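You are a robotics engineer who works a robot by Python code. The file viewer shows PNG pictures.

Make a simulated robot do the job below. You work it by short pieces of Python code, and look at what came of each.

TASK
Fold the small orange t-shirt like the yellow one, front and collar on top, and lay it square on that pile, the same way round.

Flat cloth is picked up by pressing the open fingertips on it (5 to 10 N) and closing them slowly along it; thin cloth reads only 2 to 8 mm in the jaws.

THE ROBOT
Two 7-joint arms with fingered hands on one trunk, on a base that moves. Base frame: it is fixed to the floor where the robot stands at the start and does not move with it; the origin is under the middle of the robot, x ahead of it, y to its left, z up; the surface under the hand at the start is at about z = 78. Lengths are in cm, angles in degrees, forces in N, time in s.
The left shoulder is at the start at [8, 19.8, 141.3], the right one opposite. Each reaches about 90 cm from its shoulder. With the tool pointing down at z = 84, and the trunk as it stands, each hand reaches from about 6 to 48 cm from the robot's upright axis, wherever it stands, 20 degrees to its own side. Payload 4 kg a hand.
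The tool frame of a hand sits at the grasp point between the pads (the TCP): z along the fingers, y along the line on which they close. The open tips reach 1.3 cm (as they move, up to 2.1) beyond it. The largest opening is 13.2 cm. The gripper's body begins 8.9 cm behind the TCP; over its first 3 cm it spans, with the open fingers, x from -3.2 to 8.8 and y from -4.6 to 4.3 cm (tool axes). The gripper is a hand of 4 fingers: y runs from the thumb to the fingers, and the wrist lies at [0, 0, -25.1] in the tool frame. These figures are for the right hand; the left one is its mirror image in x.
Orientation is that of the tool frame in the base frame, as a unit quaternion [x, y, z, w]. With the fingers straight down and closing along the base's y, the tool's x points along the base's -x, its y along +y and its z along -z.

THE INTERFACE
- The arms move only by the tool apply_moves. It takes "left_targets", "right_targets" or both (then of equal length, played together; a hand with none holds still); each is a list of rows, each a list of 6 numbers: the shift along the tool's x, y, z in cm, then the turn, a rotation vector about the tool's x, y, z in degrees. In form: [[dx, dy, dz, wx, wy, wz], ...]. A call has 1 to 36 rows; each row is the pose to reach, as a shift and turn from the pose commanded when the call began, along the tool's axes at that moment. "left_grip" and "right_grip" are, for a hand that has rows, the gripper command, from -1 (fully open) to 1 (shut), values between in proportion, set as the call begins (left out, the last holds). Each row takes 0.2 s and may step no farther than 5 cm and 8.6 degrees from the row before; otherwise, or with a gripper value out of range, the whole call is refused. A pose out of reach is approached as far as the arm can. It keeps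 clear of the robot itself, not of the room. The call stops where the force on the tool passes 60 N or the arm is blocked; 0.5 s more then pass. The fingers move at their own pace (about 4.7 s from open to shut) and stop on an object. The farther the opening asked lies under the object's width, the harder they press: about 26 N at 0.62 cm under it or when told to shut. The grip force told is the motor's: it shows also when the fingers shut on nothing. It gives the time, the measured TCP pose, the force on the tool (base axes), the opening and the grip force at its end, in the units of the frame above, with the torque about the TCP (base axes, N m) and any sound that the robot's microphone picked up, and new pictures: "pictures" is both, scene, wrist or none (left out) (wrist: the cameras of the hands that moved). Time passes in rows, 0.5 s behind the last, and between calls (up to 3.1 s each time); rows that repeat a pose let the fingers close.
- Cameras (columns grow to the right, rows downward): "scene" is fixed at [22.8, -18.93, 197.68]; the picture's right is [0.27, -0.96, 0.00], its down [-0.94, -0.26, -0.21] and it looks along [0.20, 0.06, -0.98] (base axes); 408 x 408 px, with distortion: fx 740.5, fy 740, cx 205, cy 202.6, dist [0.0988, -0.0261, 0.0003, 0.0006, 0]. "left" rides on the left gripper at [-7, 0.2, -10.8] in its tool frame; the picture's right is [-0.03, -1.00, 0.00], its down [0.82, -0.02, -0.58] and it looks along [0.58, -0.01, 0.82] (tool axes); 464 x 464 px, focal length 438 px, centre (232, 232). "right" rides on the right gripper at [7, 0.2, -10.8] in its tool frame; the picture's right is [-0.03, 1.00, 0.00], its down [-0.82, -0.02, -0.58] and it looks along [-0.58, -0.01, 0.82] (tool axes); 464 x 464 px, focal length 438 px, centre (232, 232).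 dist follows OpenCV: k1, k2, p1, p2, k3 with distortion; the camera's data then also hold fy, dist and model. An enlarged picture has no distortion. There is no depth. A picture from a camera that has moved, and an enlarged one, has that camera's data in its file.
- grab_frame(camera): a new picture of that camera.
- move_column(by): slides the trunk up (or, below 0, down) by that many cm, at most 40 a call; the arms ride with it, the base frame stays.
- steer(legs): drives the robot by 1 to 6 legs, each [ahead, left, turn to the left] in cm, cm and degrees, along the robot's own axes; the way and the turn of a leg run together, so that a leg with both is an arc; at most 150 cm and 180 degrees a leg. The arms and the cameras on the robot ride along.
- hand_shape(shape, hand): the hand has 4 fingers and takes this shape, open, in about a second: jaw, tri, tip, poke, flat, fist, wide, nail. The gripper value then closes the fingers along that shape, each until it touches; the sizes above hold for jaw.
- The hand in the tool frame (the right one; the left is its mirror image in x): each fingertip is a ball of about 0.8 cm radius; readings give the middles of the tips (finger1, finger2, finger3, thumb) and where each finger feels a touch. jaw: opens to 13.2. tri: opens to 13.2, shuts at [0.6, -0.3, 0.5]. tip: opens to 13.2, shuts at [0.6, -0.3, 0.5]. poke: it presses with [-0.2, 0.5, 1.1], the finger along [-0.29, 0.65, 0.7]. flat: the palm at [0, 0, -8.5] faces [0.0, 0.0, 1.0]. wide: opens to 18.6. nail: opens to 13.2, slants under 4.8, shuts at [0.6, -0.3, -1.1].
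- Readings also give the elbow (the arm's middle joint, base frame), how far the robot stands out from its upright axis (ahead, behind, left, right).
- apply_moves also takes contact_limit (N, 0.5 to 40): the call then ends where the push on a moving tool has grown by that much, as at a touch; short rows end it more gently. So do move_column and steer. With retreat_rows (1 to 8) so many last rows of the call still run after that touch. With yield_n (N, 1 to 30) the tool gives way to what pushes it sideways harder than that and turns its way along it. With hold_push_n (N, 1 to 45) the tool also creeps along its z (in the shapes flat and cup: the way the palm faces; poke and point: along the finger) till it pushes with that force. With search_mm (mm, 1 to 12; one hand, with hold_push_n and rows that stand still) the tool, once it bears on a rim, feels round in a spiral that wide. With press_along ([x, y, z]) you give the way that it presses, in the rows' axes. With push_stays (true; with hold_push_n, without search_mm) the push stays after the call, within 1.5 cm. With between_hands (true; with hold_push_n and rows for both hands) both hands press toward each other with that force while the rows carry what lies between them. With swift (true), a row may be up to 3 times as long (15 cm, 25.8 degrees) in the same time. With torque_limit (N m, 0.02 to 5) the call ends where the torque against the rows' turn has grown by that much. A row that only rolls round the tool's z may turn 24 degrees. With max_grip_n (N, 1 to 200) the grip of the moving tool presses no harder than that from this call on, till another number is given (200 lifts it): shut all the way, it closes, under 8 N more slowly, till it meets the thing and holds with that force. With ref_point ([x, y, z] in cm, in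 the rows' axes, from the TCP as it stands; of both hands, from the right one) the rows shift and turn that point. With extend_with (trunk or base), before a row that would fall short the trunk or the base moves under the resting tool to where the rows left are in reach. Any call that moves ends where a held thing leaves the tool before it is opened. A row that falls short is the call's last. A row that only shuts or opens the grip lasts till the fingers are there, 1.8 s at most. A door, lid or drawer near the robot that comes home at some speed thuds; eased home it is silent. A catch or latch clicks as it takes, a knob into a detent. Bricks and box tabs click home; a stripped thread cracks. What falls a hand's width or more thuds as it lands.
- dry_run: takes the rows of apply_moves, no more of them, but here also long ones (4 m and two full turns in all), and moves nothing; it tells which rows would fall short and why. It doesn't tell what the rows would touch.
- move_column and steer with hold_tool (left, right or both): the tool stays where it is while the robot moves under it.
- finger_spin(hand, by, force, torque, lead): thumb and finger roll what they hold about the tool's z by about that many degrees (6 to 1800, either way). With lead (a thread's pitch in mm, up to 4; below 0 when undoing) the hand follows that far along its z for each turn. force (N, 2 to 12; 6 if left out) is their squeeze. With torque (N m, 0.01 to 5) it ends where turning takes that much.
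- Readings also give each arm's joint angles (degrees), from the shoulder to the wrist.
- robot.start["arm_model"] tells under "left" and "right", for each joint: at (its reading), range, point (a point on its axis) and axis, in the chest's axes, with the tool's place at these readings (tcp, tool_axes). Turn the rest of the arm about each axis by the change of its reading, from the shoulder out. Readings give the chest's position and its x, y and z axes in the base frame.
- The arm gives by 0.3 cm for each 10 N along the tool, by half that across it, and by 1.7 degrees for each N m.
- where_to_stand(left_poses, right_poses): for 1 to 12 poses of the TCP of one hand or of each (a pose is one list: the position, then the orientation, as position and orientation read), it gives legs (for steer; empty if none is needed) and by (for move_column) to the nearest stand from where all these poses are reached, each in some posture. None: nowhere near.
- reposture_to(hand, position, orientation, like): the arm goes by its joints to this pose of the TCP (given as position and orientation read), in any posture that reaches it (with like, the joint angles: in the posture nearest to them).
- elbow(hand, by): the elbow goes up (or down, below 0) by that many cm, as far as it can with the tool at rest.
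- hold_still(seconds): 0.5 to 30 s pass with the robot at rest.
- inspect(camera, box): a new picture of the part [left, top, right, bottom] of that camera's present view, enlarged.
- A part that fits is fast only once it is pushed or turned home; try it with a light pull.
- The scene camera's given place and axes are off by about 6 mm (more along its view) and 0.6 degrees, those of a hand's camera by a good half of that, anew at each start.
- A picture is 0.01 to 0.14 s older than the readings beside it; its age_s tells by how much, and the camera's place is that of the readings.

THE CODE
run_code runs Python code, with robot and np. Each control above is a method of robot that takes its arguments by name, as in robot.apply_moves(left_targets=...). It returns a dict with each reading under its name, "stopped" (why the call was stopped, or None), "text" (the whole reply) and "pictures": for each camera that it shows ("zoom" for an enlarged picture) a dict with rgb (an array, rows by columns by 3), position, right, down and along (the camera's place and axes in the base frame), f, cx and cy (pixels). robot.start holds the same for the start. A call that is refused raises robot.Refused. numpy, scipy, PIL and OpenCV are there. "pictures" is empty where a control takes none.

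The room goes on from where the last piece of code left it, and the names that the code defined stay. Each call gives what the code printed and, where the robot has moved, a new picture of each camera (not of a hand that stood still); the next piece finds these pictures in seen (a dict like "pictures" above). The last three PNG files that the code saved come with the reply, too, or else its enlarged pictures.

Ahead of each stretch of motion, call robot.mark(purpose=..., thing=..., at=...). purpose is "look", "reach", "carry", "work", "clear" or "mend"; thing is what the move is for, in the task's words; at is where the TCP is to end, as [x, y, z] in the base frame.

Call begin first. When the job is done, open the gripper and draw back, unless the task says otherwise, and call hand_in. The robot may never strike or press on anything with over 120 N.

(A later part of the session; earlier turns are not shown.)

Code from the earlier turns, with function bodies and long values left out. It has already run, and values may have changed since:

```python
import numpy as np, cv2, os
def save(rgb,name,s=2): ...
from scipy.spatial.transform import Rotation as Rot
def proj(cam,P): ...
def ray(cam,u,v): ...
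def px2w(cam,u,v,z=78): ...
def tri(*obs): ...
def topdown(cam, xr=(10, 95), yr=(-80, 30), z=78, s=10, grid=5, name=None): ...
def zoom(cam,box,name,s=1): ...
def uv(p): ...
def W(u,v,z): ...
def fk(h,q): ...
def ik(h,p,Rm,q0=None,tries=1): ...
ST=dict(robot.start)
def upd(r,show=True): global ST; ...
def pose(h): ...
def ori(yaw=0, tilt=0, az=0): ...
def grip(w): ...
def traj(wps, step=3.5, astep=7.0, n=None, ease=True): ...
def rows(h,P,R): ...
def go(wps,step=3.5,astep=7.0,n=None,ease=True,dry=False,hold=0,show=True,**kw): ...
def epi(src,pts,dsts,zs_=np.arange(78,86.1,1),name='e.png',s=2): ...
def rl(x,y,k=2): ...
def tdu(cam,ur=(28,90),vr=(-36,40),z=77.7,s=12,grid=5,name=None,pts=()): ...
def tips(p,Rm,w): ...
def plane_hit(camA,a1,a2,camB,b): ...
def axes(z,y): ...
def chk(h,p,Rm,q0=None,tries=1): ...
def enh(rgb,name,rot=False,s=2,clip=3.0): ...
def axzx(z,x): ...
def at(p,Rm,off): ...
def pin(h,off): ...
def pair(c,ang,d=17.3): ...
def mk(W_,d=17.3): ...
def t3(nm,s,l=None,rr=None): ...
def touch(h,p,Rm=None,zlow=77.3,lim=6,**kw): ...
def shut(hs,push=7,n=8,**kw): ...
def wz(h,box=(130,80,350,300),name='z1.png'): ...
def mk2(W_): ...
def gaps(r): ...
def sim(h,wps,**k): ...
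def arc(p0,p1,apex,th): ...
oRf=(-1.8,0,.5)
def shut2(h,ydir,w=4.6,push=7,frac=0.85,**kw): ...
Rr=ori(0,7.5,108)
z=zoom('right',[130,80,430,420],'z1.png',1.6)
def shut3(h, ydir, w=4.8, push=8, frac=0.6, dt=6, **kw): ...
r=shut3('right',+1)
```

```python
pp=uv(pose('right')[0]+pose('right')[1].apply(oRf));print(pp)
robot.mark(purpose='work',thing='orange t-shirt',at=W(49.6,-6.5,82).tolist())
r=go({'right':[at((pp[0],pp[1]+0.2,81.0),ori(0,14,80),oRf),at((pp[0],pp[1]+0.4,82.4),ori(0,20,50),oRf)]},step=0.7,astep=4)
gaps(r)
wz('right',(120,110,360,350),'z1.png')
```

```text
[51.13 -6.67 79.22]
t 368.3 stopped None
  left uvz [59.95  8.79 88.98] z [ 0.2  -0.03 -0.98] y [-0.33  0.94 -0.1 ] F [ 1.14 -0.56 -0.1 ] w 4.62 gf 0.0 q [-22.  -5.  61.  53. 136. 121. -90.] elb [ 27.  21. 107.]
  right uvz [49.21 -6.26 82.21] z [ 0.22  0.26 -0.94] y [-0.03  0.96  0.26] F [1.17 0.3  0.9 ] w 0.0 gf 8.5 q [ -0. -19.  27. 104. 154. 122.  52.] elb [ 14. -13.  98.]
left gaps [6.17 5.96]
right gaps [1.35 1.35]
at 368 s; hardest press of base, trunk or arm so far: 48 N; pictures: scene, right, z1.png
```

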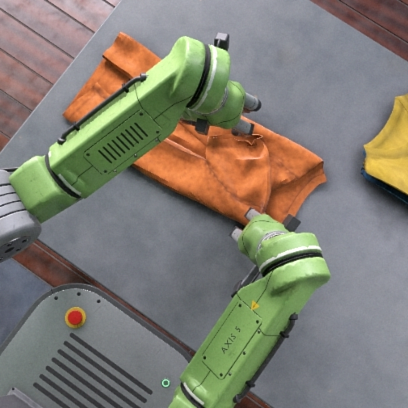

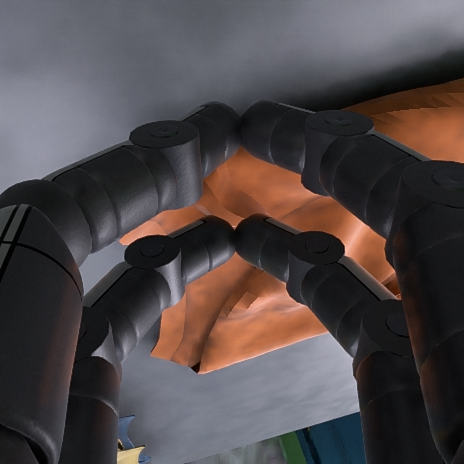

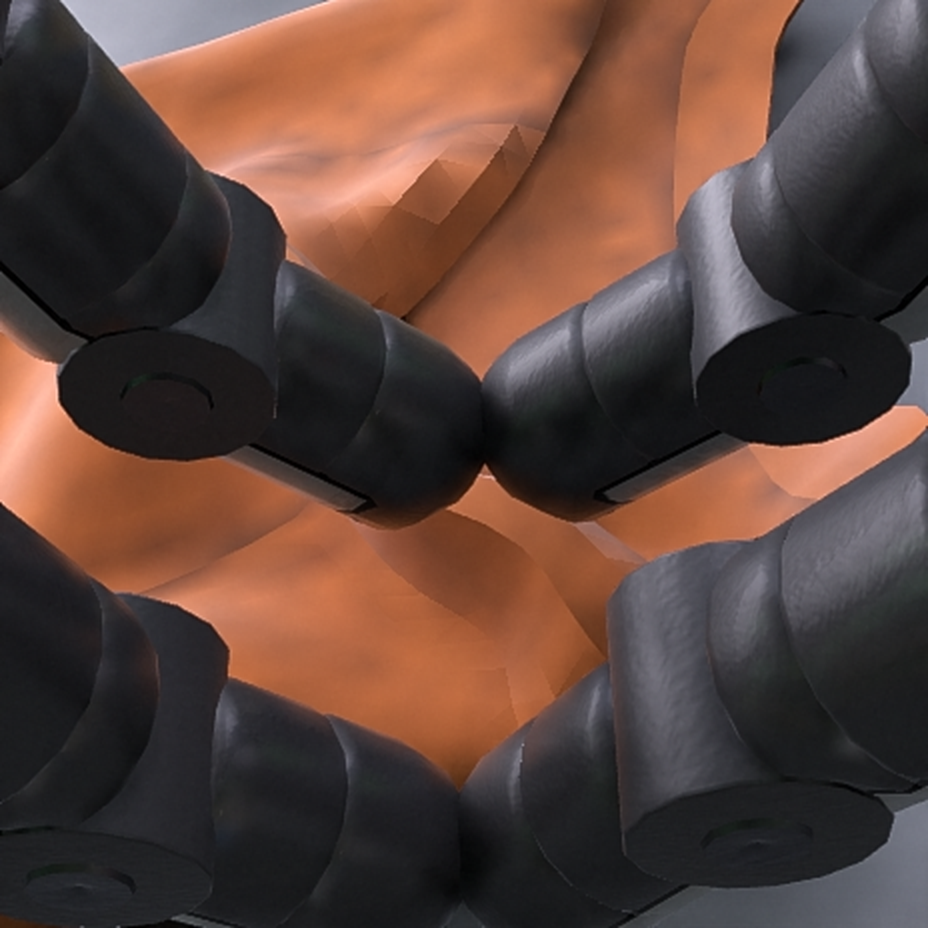

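```python
robot.mark(purpose='mend',thing='orange t-shirt',at=W(53.3,-5.9,79.7).tolist())
Rr=ori(0,4,125)
r=go({'right':[((51.5,-6.0,82.6),ori(0,9,70)),((53.3,-5.9,81.6),Rr)]},n=8,ease=False,right_grip=grip(3.5),show=False)
r=touch('right',(53.3,-5.9),Rr)
print(ST['right_fingertips'])
z=wz('right',(100,60,400,360),'z1.png')
```

```text
t 372.1 stopped stopped in row 6 (right hand): the force on the tool changed by as much as was asked; the commanded pose now lies on the row's line, as far along as the tool got
  left uvz [59.97  8.8  88.96] z [ 0.2  -0.03 -0.98] y [-0.33  0.94 -0.1 ] F [ 0.64 -0.31 -0.7 ] w 4.62 gf 0.2 q [-22.  -5.  61.  54. 136. 121. -90.] elb [ 27.  21. 107.]
  right uvz [53.32 -5.84 79.75] z [-0.04  0.05 -1.  ] y [0.   1.   0.05] F [-0.77  0.69  2.8 ] w 3.59 gf 0.1 q [ -8.  -1.  29.  78. 131. 138.  47.] elb [ 24. -11. 100.]
STOP stopped in row 6 (right hand): the force on the tool changed by as much as was asked; the commanded pose now lies on the row's line, as far along as the tool got
[[1.76, 2.55, 0.53], [-1.92, 2.55, 0.5], [-1.8, -2.51, 0.58], [1.81, -2.61, 0.58]]
at 372 s; hardest press of base, trunk or arm so far: 48 N; pictures: scene, right, z1.png
```

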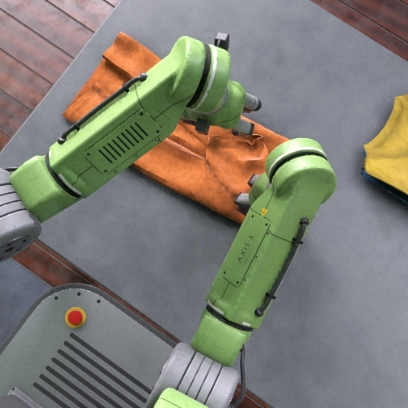

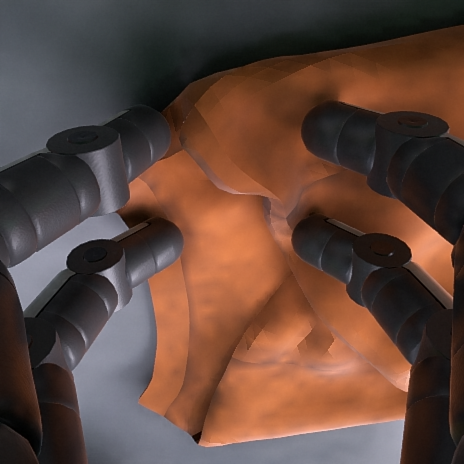

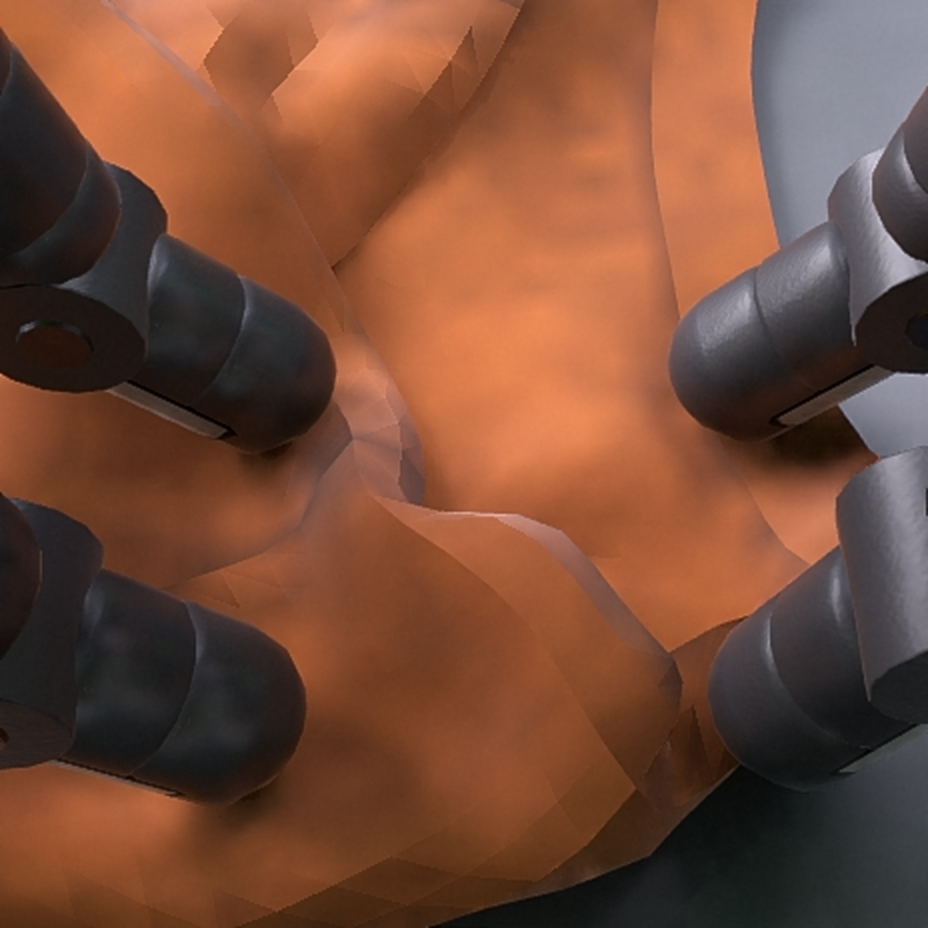

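```python
r=upd(robot.apply_moves(right_targets=[[0,0,0,0,0,0]]*4,hold_push_n=9));print(ST['right_fingertips'],r.get('right_touch'))
r=shut3('right',+1,w=3.6,push=9,frac=0.5,dt=3)
print(ST['right_fingertips'],r.get('right_touch'))
wz('right',(110,80,370,340),'z1.png')
```

```text
t 373.1 stopped None
  left uvz [59.89  8.81 88.99] z [ 0.2  -0.03 -0.98] y [-0.33  0.94 -0.1 ] F [ 1.42  0.49 -0.7 ] w 4.62 gf 0.0 q [-22.  -5.  61.  53. 136. 121. -90.] elb [ 27.  21. 107.]
  right uvz [53.33 -5.87 79.65] z [-0.04  0.05 -1.  ] y [0.   1.   0.05] F [-2.28 -0.15  9.1 ] w 3.61 gf 0.1 q [ -8.  -1.  29.  78. 132. 137.  47.] elb [ 24. -11. 100.]
[[1.76, 2.55, 0.53], [-1.92, 2.55, 0.5], [-1.8, -2.51, 0.58], [1.81, -2.61, 0.58]] None
end y axis [0.   0.99 0.11]
t 375.4 stopped None
  left uvz [59.93  8.81 89.  ] z [ 0.2  -0.03 -0.98] y [-0.33  0.94 -0.1 ] F [ 1.48  0.62 -0.6 ] w 4.62 gf 0.0 q [-22.  -5.  61.  53. 136. 121. -90.] elb [ 27.  21. 107.]
  right uvz [53.4  -5.01 79.69] z [-0.04  0.11 -0.99] y [0.   0.99 0.11] F [-0.41 -0.04  8.6 ] w 0.0 gf 16.0 q [ -7.  -1.  28.  79. 136. 136.  48.] elb [ 24. -12. 100.]
left gaps [6.17 5.96]
right gaps [1.69 1.58]
[[1.77, 1.14, 0.56], [-1.83, 1.05, 0.58], [-1.85, -0.53, 0.57], [1.78, -0.55, 0.61]] None
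at 375 s; hardest press of base, trunk or arm so far: 48 N; pictures: scene, right, z1.png
```

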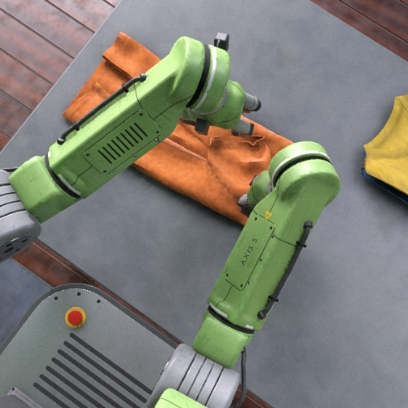

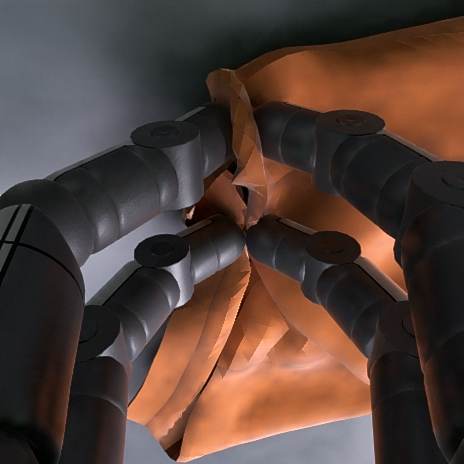

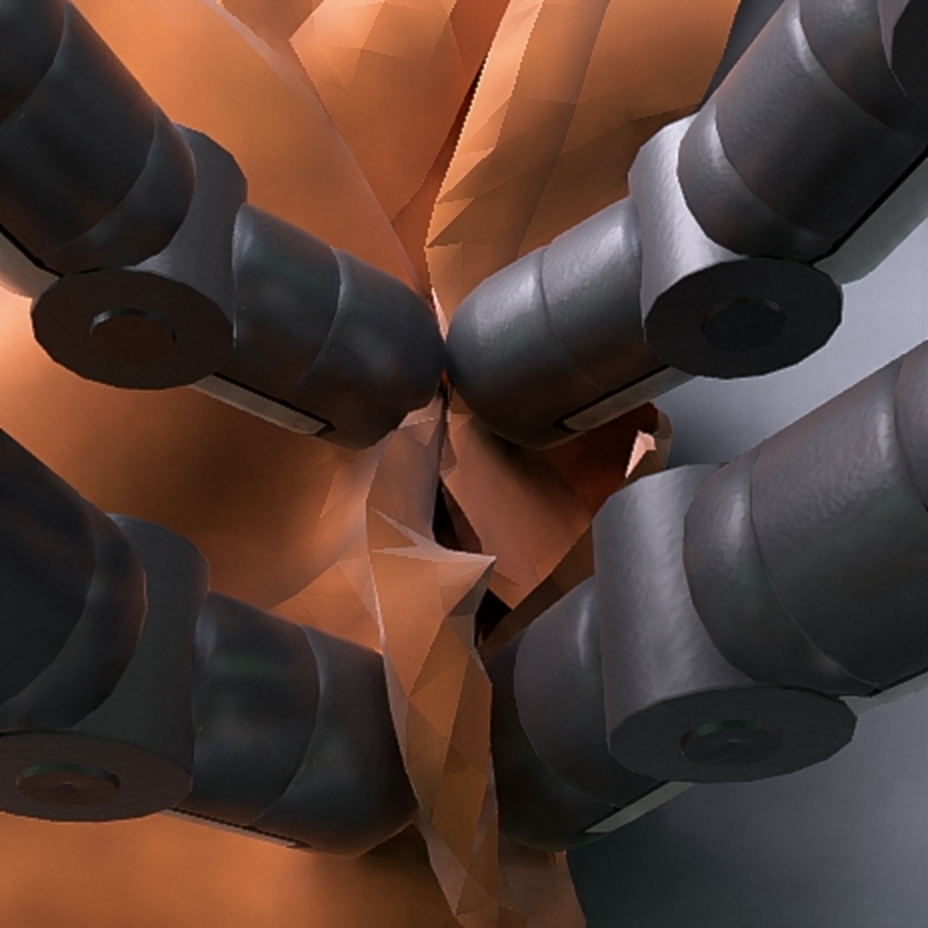

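```python
oRn=(1.8,0,.5)
pp=uv(pose('right')[0]+pose('right')[1].apply(oRn));print(pp)
wr=[at((pp[0],pp[1]-0.3,80.2),ori(0,20,20),oRn),at((pp[0],pp[1]-0.8,80.4),ori(0,34,15),oRn)]
wl=[((62,2,87),ori(8,10,0)),((62.9,-4.8,84.5),ori(0,10,15))]
r=go({'left':wl,'right':wr},step=2.2,astep=5,dry=True)
if 'every row' in r['text']:
    robot.mark(purpose='reach',thing='orange t-shirt',at=W(62.9,-5,80).tolist())
    r=go({'left':wl,'right':wr},step=2.2,astep=5,left_grip=grip(3.8));gaps(r)
    z=zoom('left',[60,40,400,380],'z1.png',1.4)
    tdu(z,(52,70),(-14,4),z=78.7,s=45,grid=1,name='t1.png')
```

```text
[51.58 -4.96 79.26]
9 rows: every row is in reach
left fingertips at the last pose, as now bent (base frame): [[60.7, -22.7, 84.4], [57.3, -21.6, 83.8], [55.4, -27.3, 83.6], [58.7, -28.5, 84.2]]
right fingertips at the last pose, as now bent (base frame): [[47.1, -21.1, 80.1], [49.9, -22.4, 82.1], [49.5, -23.8, 81.9], [46.7, -22.8, 79.9]]
t 377.8 stopped None
  left uvz [62.89 -4.82 84.49] z [ 0.17  0.05 -0.99] y [-0.    1.    0.05] F [ 0.17 -1.11 -0.4 ] w 3.72 gf 0.1 q [-36.  29.  34.  30. 139. 106. -88.] elb [ 34.  12. 111.]
  right uvz [52.78 -5.91 81.47] z [ 0.54  0.14 -0.83] y [-0.04  0.99  0.14] F [ 0.26 -0.76  1.8 ] w 0.0 gf 16.0 q [ -8. -23.  18. 111. 159.  86.  73.] elb [  9. -14.  98.]
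left gaps [5.42 5.34]
right gaps [1.67 1.58]
at 378 s; hardest press of base, trunk or arm so far: 48 N; pictures: scene, right, left, z1.png, t1.png
```

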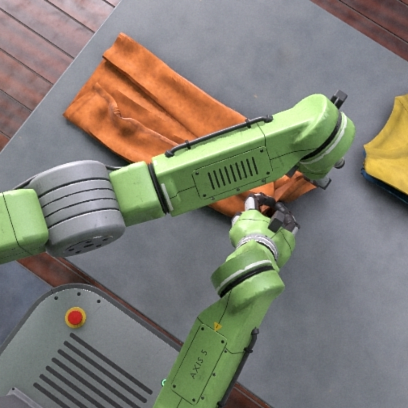

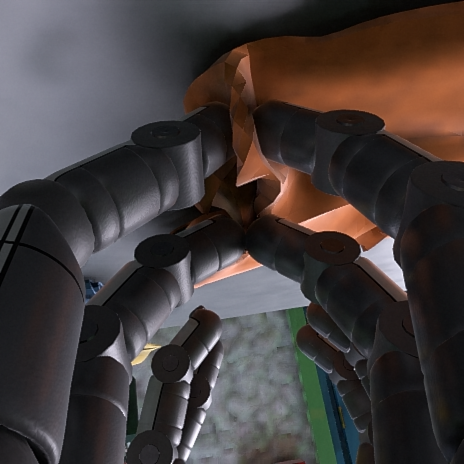

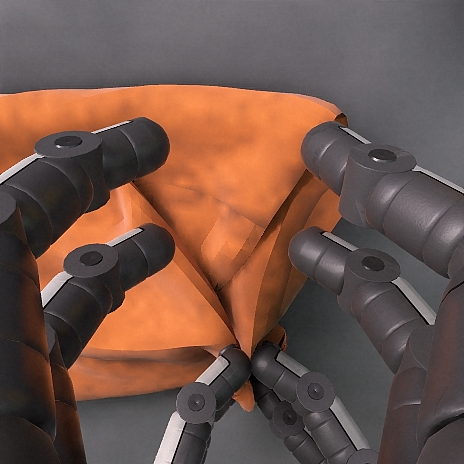

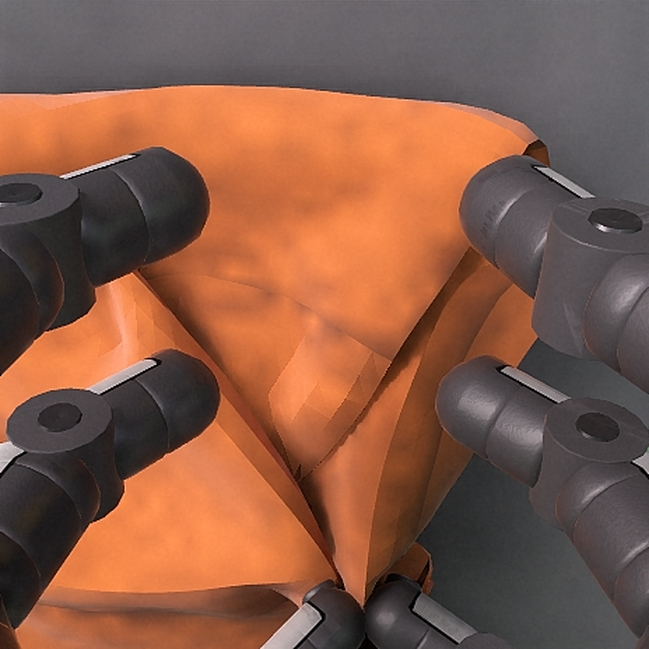

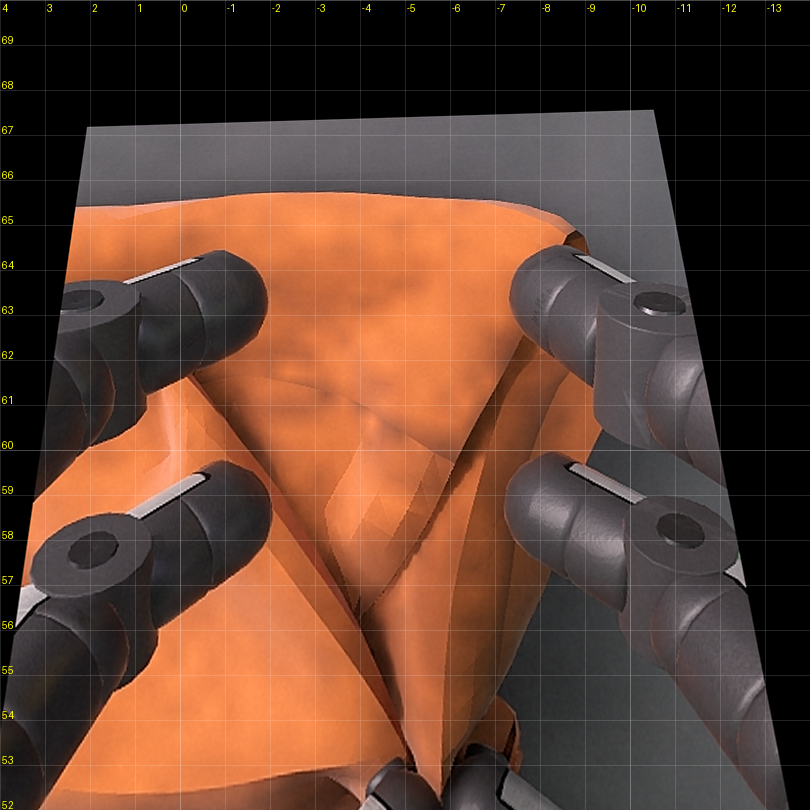

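```python
for tl in (5,7,10):
    Rl=ori(0,np.hypot(tl,2.5),np.degrees(np.arctan2(2.5,tl)))
    r=go({'left':[((62.3,-5.7,81.4),Rl),((62.3,-5.7,78.8),Rl)]},step=1.5,dry=True)
    if 'every row' in r['text']: break
print(tl)
r=go({'left':[((62.3,-5.7,81.4),Rl)]},step=1.5,show=False)
r=touch('left',(62.3,-5.7),Rl,zlow=78.5)
r=upd(robot.apply_moves(left_targets=[[0,0,0,0,0,0]]*4,hold_push_n=7));print(ST['left_fingertips'],r.get('left_touch'))
wz('left',(100,60,400,360),'z1.png')
```

```text
5 rows: every row is in reach
left fingertips at the last pose, as now bent (base frame): [[59.7, -23.7, 78.5], [56.3, -22.5, 78.3], [54.6, -27.6, 78.0], [58.0, -28.8, 78.4]]
5
t 384.4 stopped stopped in row 6 (left hand): the force on the tool changed by as much as was asked; the commanded pose now lies on the row's line, as far along as the tool got
  left uvz [62.39 -5.74 79.84] z [ 0.09  0.04 -1.  ] y [0.   1.   0.04] F [-0.41 -0.35  1.  ] w 3.74 gf 0.0 q [-36.  40.  20.  23. 146.  97. -83.] elb [ 36.  11. 112.]
  right uvz [52.78 -5.93 81.41] z [ 0.54  0.14 -0.83] y [-0.04  0.99  0.14] F [ 1.4  -1.31  2.5 ] w 0.0 gf 15.9 q [ -8. -23.  18. 111. 159.  86.  73.] elb [  9. -14.  98.]
STOP stopped in row 6 (left hand): the force on the tool changed by as much as was asked; the commanded pose now lies on the row's line, as far along as the tool got
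t 385.4 stopped None
  left uvz [62.39 -5.74 79.81] z [ 0.09  0.04 -1.  ] y [-0.    1.    0.04] F [-1.67 -0.68  7.9 ] w 3.72 gf 0.1 q [-36.  41.  19.  23. 146.  96. -83.] elb [ 36.  11. 112.]
  right uvz [52.72 -5.9  81.48] z [ 0.54  0.14 -0.83] y [-0.03  0.99  0.14] F [ 0.55 -0.97  2.8 ] w 0.0 gf 16.4 q [ -8. -23.  18. 111. 159.  86.  73.] elb [  9. -14.  98.]
[[-1.76, 2.74, 0.61], [1.72, 2.7, 0.56], [1.77, -2.64, 0.52], [-1.79, -2.68, 0.51]] None
at 386 s; hardest press of base, trunk or arm so far: 48 N; pictures: scene, left, z1.png
```

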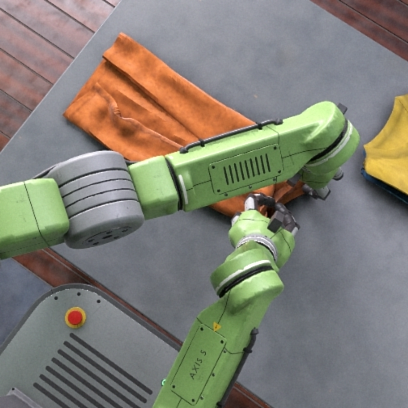

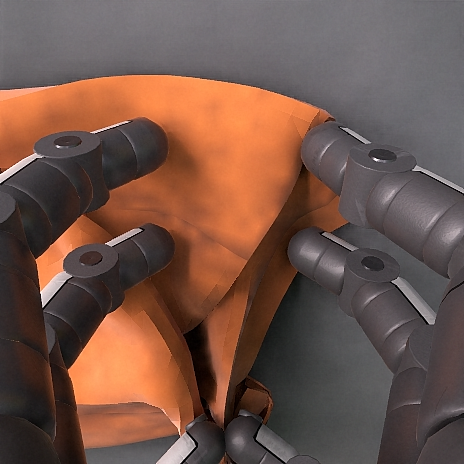

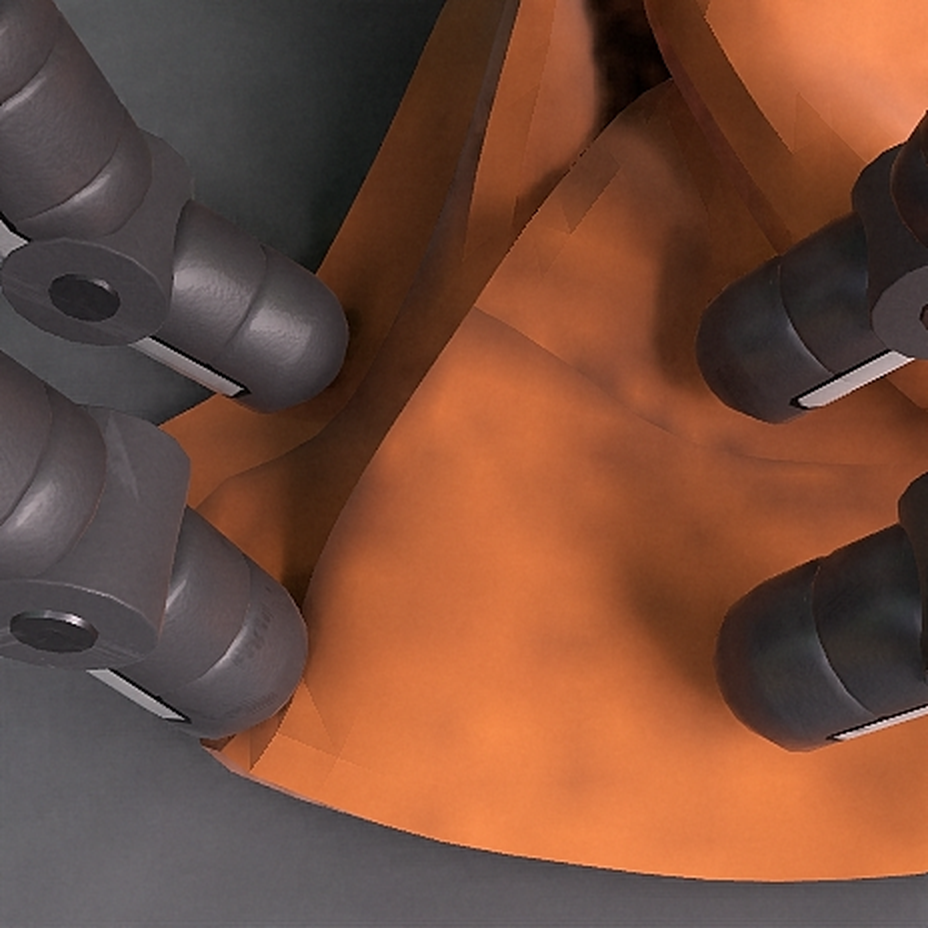

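```python
r=shut3('left',+1,w=3.8,push=8,frac=0.4,dt=3,max_grip_n=16)
print(ST['left_fingertips'],r.get('left_touch'))
wz('left',(110,60,370,320),'z1.png')
```

```text
end y axis [-0.01  1.    0.09]
t 391.4 stopped None
  left uvz [62.44 -5.12 79.7 ] z [ 0.09  0.09 -0.99] y [-0.01  1.    0.09] F [-1.17 -3.05  7.4 ] w 0.22 gf 11.9 q [-36.  44.  17.  21. 143.  96. -82.] elb [ 36.  10. 113.]
  right uvz [52.73 -5.92 81.48] z [ 0.54  0.14 -0.83] y [-0.04  0.99  0.14] F [ 2.01 -1.53  2.2 ] w 0.0 gf 16.3 q [ -8. -23.  18. 111. 159.  86.  73.] elb [  9. -14.  98.]
left gaps [2.1  2.01]
right gaps [1.67 1.39]
[[-1.82, 1.21, 0.63], [1.8, 1.74, 0.51], [1.76, -0.27, 0.53], [-1.81, -0.89, 0.59]] None
at 392 s; hardest press of base, trunk or arm so far: 48 N; pictures: scene, left, z1.png
```

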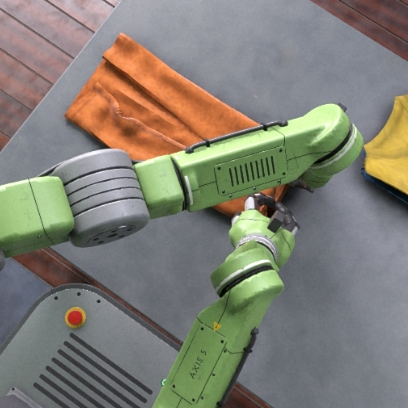

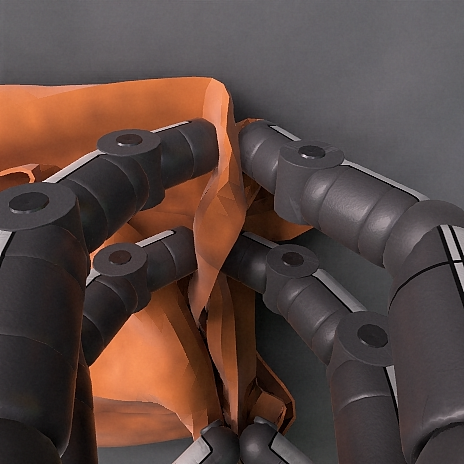

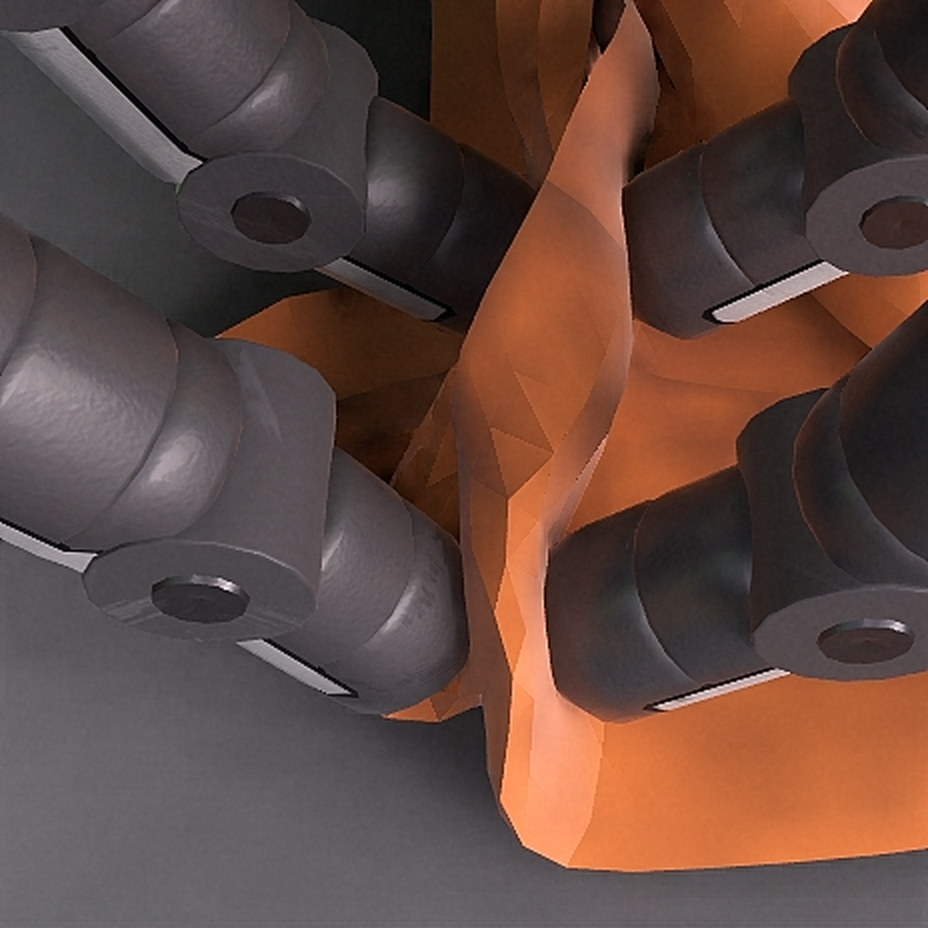

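```python
oLf=(-1.8,0,.5)
pR=uv(pose('right')[0]+pose('right')[1].apply(oRn));pL=uv(pose('left')[0]+pose('left')[1].apply(oLf));print(pR,pL)
ths=np.radians([20,42,65,90,115,138,160,180])
tr=[(34,18),(36,25),(38,33),(40,40),(40,44),(40,46),(39,48),(38,50)]
tl_=[(11,20),(18,0),(25,-12),(28,-18),(27,-22),(24,-28),(20,-36),(17,-45)]
wr=[at(arc(pR,(50.5,27.6,82.0),94,t),ori(0,*o),oRn) for t,o in zip(ths,tr)]
wl=[at(arc(pL,(63.1,28.2,82.6),94.3,t),ori(0,*o),oLf) for t,o in zip(ths,tl_)]
sim('left',wl);sim('right',wr)
r=go({'left':wl,'right':wr},step=2,dry=True)
```

```text
[51.49 -5.78 80.09] [64.27 -5.06 79.36]
left [62.4 -4.1 84.2] maxerr 0.0 end 0.0 q [-36.  27.  35.  31. 137. 106. -88.] elbow [ 33.  12. 111.] wrist [ 58.  -6. 109.]
left [62.3 -0.8 88.6] maxerr 0.0 end 0.0 q [-34.   9.  50.  46. 135. 110. -93.] elbow [ 29.  16. 108.] wrist [ 54.  -1. 113.]
left [62.1  4.5 92.1] maxerr 0.0 end 0.0 q [-27.  -6.  59.  61. 139. 108. -99.] elbow [ 26.  20. 106.] wrist [ 52.   7. 115.]
left [61.9 11.6 93.9] maxerr 0.0 end 0.0 q [ -17.  -16.   64.   70.  146.  109. -108.] elbow [ 23.  24. 105.] wrist [ 51.  15. 116.]
left [61.6 18.6 93.4] maxerr 0.0 end 0.0 q [  -6.  -19.   65.   71.  151.  111. -119.] elbow [ 22.  26. 105.] wrist [ 51.  23. 116.]
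left [61.4 24.  90.9] maxerr 0.0 end 0.0 q [   3.  -18.   64.   67.  155.  113. -128.] elbow [ 23.  27. 105.] wrist [ 52.  29. 114.]
left [61.3 27.2 87. ] maxerr 0.0 end 0.0 q [   8.  -13.   60.   60.  157.  113. -133.] elbow [ 24.  28. 105.] wrist [ 54.  32. 111.]
left [61.2 28.3 82.7] maxerr 0.0 end 0.0 q [   9.   -8.   55.   54.  158.  110. -134.] elbow [ 26.  29. 105.] wrist [ 56.  33. 107.]
right [52.7 -4.9 86. ] maxerr 0.0 end 0.0 q [ -8. -23.  23. 114. 156.  96.  70.] elbow [ 10. -13.  98.] wrist [ 39.  -9. 107.]
right [52.6 -1.7 90.4] maxerr 0.0 end 0.0 q [-11. -23.  27. 117. 156. 104.  70.] elbow [ 12. -13.  98.] wrist [ 39.  -8. 111.]
right [52.5  3.5 93.7] maxerr 0.0 end 0.0 q [-17. -20.  30. 117. 155. 109.  75.] elbow [ 14. -13.  98.] wrist [ 39.  -5. 114.]
right [52.3 10.5 95.3] maxerr 0.0 end 0.0 q [-26. -15.  29. 114. 154. 108.  85.] elbow [ 16. -11.  98.] wrist [ 40.   0. 115.]
right [52.1 17.5 94.4] maxerr 0.0 end 0.0 q [-35.  -8.  27. 107. 153. 104.  94.] elbow [19. -9. 99.] wrist [ 41.   6. 114.]
right [52.  22.9 91.6] maxerr 0.0 end 0.0 q [-41.  -3.  23. 100. 154.  96. 103.] elbow [20. -7. 99.] wrist [ 41.  11. 111.]
right [51.9 26.2 87.5] maxerr 0.0 end 0.0 q [-44.   2.  18.  93. 157.  88. 109.] elbow [20. -6. 99.] wrist [ 41.  14. 107.]
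right [51.9 27.2 83.1] maxerr 0.0 end 0.0 q [-45.   4.  14.  87. 161.  80. 112.] elbow [20. -6. 98.] wrist [ 42.  15. 103.]
27 rows: every row is in reach
left fingertips at the last pose, as now bent (base frame): [[69.4, 7.2, 81.9], [66.2, 8.9, 81.2], [65.6, 7.3, 81.6], [68.8, 5.7, 82.3]]
right fingertips at the last pose, as now bent (base frame): [[57.1, 10.7, 82.3], [60.0, 9.0, 83.7], [59.8, 7.9, 83.0], [56.8, 9.3, 81.6]]
at 395 s; hardest press of base, trunk or arm so far: 48 N; pictures: scene
```

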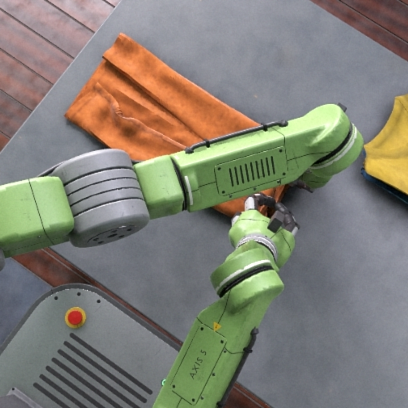

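```python
robot.mark(purpose='work',thing='orange t-shirt',at=W(*wl[-1][0]).tolist())
r=go({'left':wl[:4],'right':wr[:4]},step=1.8);gaps(r)
zc=zoom('scene',[20,10,380,370],'z1.png',2.2)
```

```text
t 399.7 stopped None
  left uvz [61.82 11.77 93.51] z [ 0.45 -0.14 -0.88] y [ 0.04  0.99 -0.14] F [-1.13 -1.02 -1.  ] w 0.18 gf 16.3 q [ -17.  -17.   64.   70.  146.  108. -108.] elb [ 23.  24. 105.]
  right uvz [52.38 10.64 95.19] z [ 0.49  0.41 -0.77] y [-0.11  0.91  0.41] F [ 2.28 -0.8   0.4 ] w 0.0 gf 16.2 q [-27. -15.  30. 114. 153. 109.  85.] elb [ 16. -11.  98.]
left gaps [1.64 1.63]
right gaps [1.67 1.4 ]
at 400 s; hardest press of base, trunk or arm so far: 48 N; pictures: scene, right, left, z1.png
```

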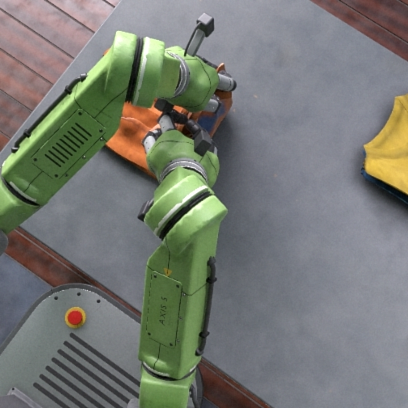

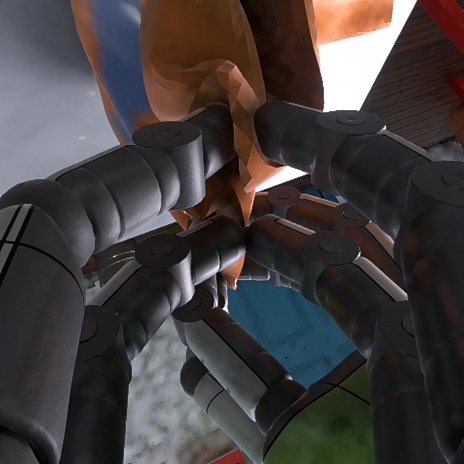

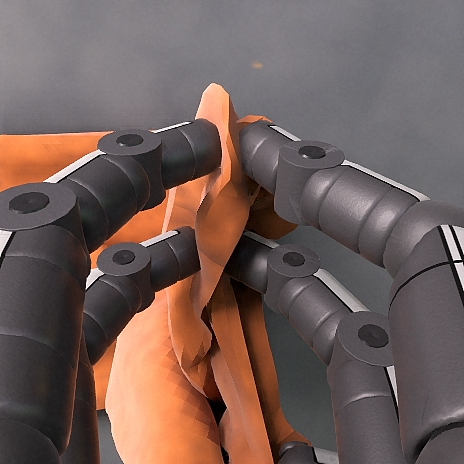

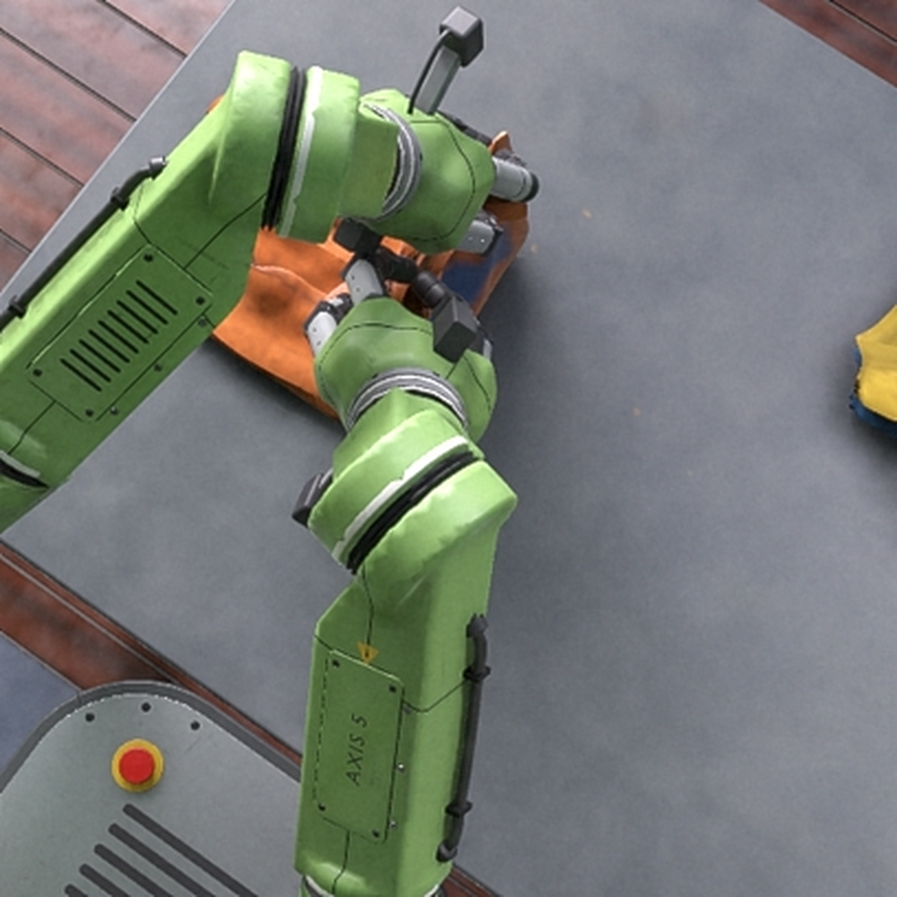

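```python
r=go({'left':wl[4:],'right':wr[4:]},step=1.8);gaps(r)
zc=zoom('scene',[20,10,260,250],'z1.png',2.2); tdu(zc,(40,74),(2,40),z=79,s=24,grid=2,name='t1.png')
```

```text
t 406.8 stopped None
  left uvz [61.34 28.21 82.7 ] z [ 0.2  -0.2  -0.96] y [ 0.02  0.98 -0.2 ] F [-0.09 -0.03 -0.6 ] w 0.18 gf 16.2 q [   9.   -8.   55.   54.  158.  111. -133.] elb [ 26.  29. 105.]
  right uvz [51.94 27.16 83.19] z [ 0.4   0.48 -0.78] y [-0.11  0.87  0.47] F [ 1.21 -1.06  1.3 ] w 0.0 gf 15.7 q [-45.   3.  14.  88. 161.  79. 112.] elb [20. -6. 98.]
left gaps [1.64 1.63]
right gaps [1.67 1.05]
at 407 s; hardest press of base, trunk or arm so far: 48 N; pictures: scene, right, left, z1.png, t1.png
```

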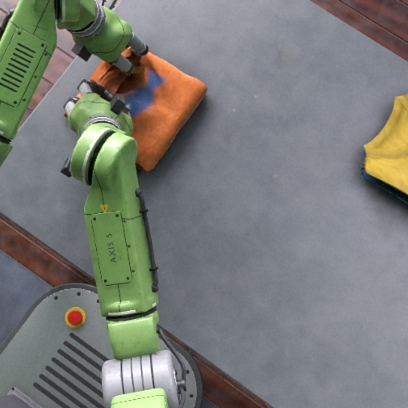

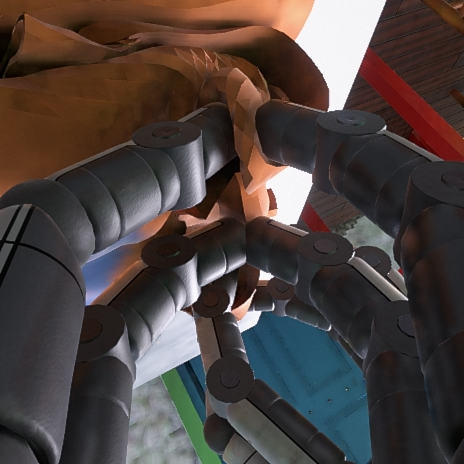

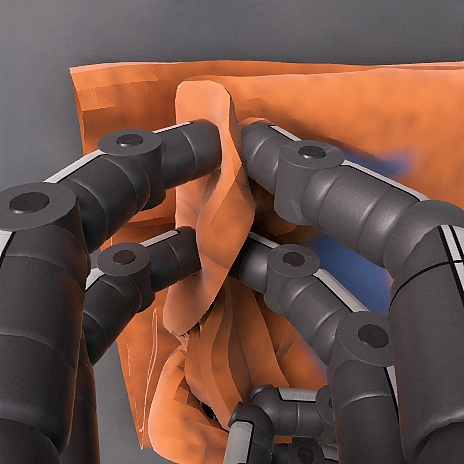

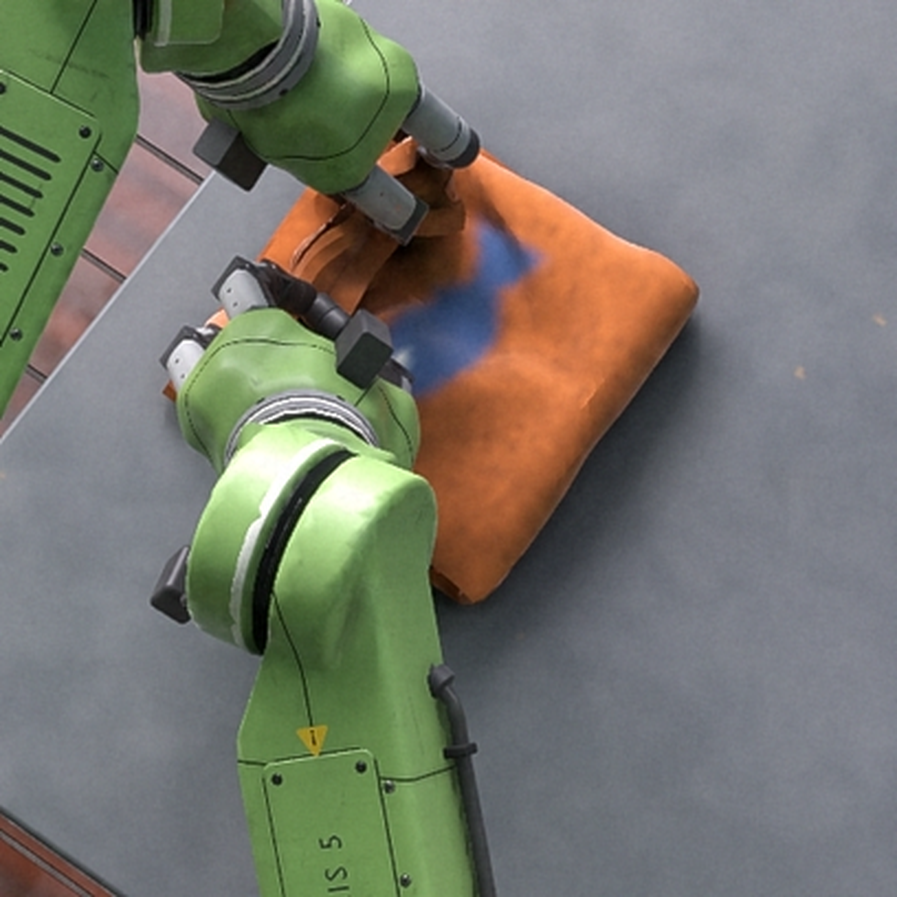

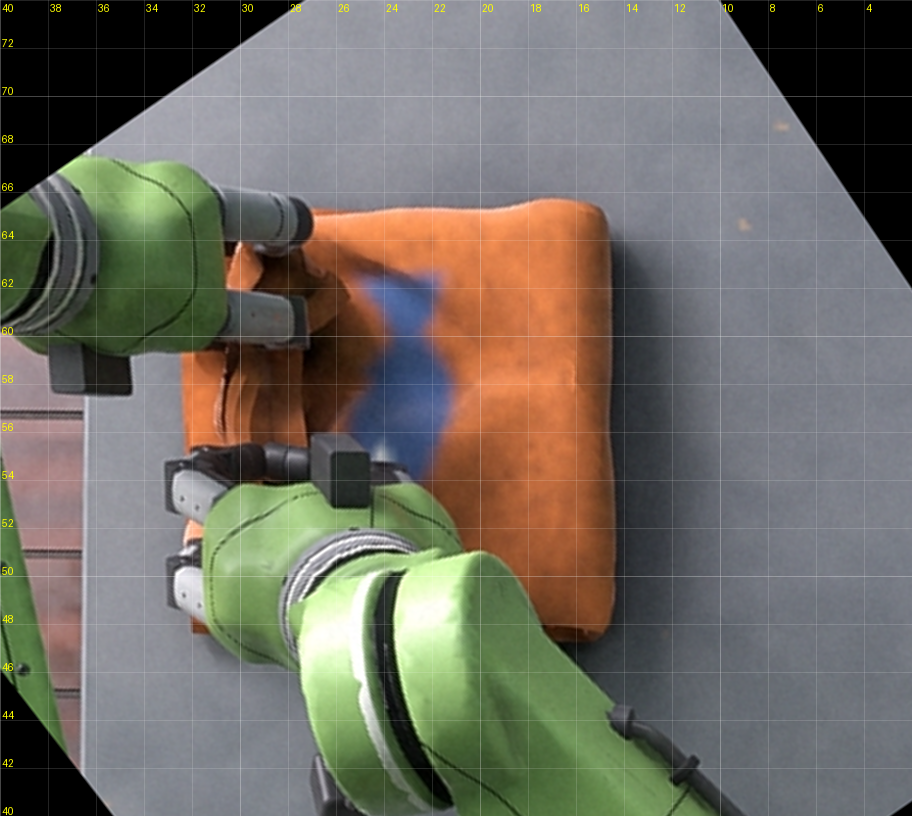

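```python
pl=uv(pose('left')[0]);pr=uv(pose('right')[0])
wl=[(tuple(pl+[0,1.4,0.3]),None),(tuple(pl+[0,2.0,2.2]),None),((60,29,88),ori(0,10,-20))]
wr=[(tuple(pr+[0,1.2,0.8]),None),(tuple(pr+[-0.3,1.6,3.2]),None),((46,19,90),ori(0,25,35))]
r=go({'left':wl,'right':wr},step=1.0,astep=4,dry=True)
if 'every row' in r['text']:
    robot.mark(purpose='clear',thing='orange t-shirt',at=W(60,29,88).tolist())
    r=go({'left':wl[:2],'right':wr[:2]},n=9,ease=False,left_grip=grip(3.0),right_grip=grip(3.0),show=False)
    if not r['stopped']: r=go({'left':wl[2:],'right':wr[2:]},step=2.5,astep=5)
    zc=zoom('scene',[20,10,260,250],'z1.png',2.2); tdu(zc,(40,74),(2,40),z=79.5,s=24,grid=2,name='t1.png')
```

```text
19 rows: every row is in reach
left fingertips at the last pose, as now bent (base frame): [[68.3, 8.3, 87.7], [65.1, 9.9, 87.2], [64.5, 8.4, 87.3], [67.7, 6.7, 87.8]]
right fingertips at the last pose, as now bent (base frame): [[48.6, 4.7, 89.1], [51.6, 3.1, 90.4], [51.3, 2.1, 90.2], [48.2, 3.2, 88.7]]
t 410.9 stopped None
  left uvz [59.97 28.95 88.05] z [ 0.16 -0.07 -0.98] y [ 0.01  1.   -0.07] F [-1.22 -1.69 -2.3 ] w 2.97 gf 0.0 q [   5.  -12.   66.   55.  142.  123. -137.] elb [ 26.  28. 107.]
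  right uvz [46.03 19.04 90.08] z [ 0.35  0.25 -0.9 ] y [-0.05  0.97  0.25] F [0.35 0.22 1.6 ] w 2.99 gf 0.0 q [-47.  -8.  31. 101. 133. 122.  94.] elb [18. -8. 99.]
at 411 s; hardest press of base, trunk or arm so far: 48 N; pictures: scene, right, left, z1.png, t1.png
```

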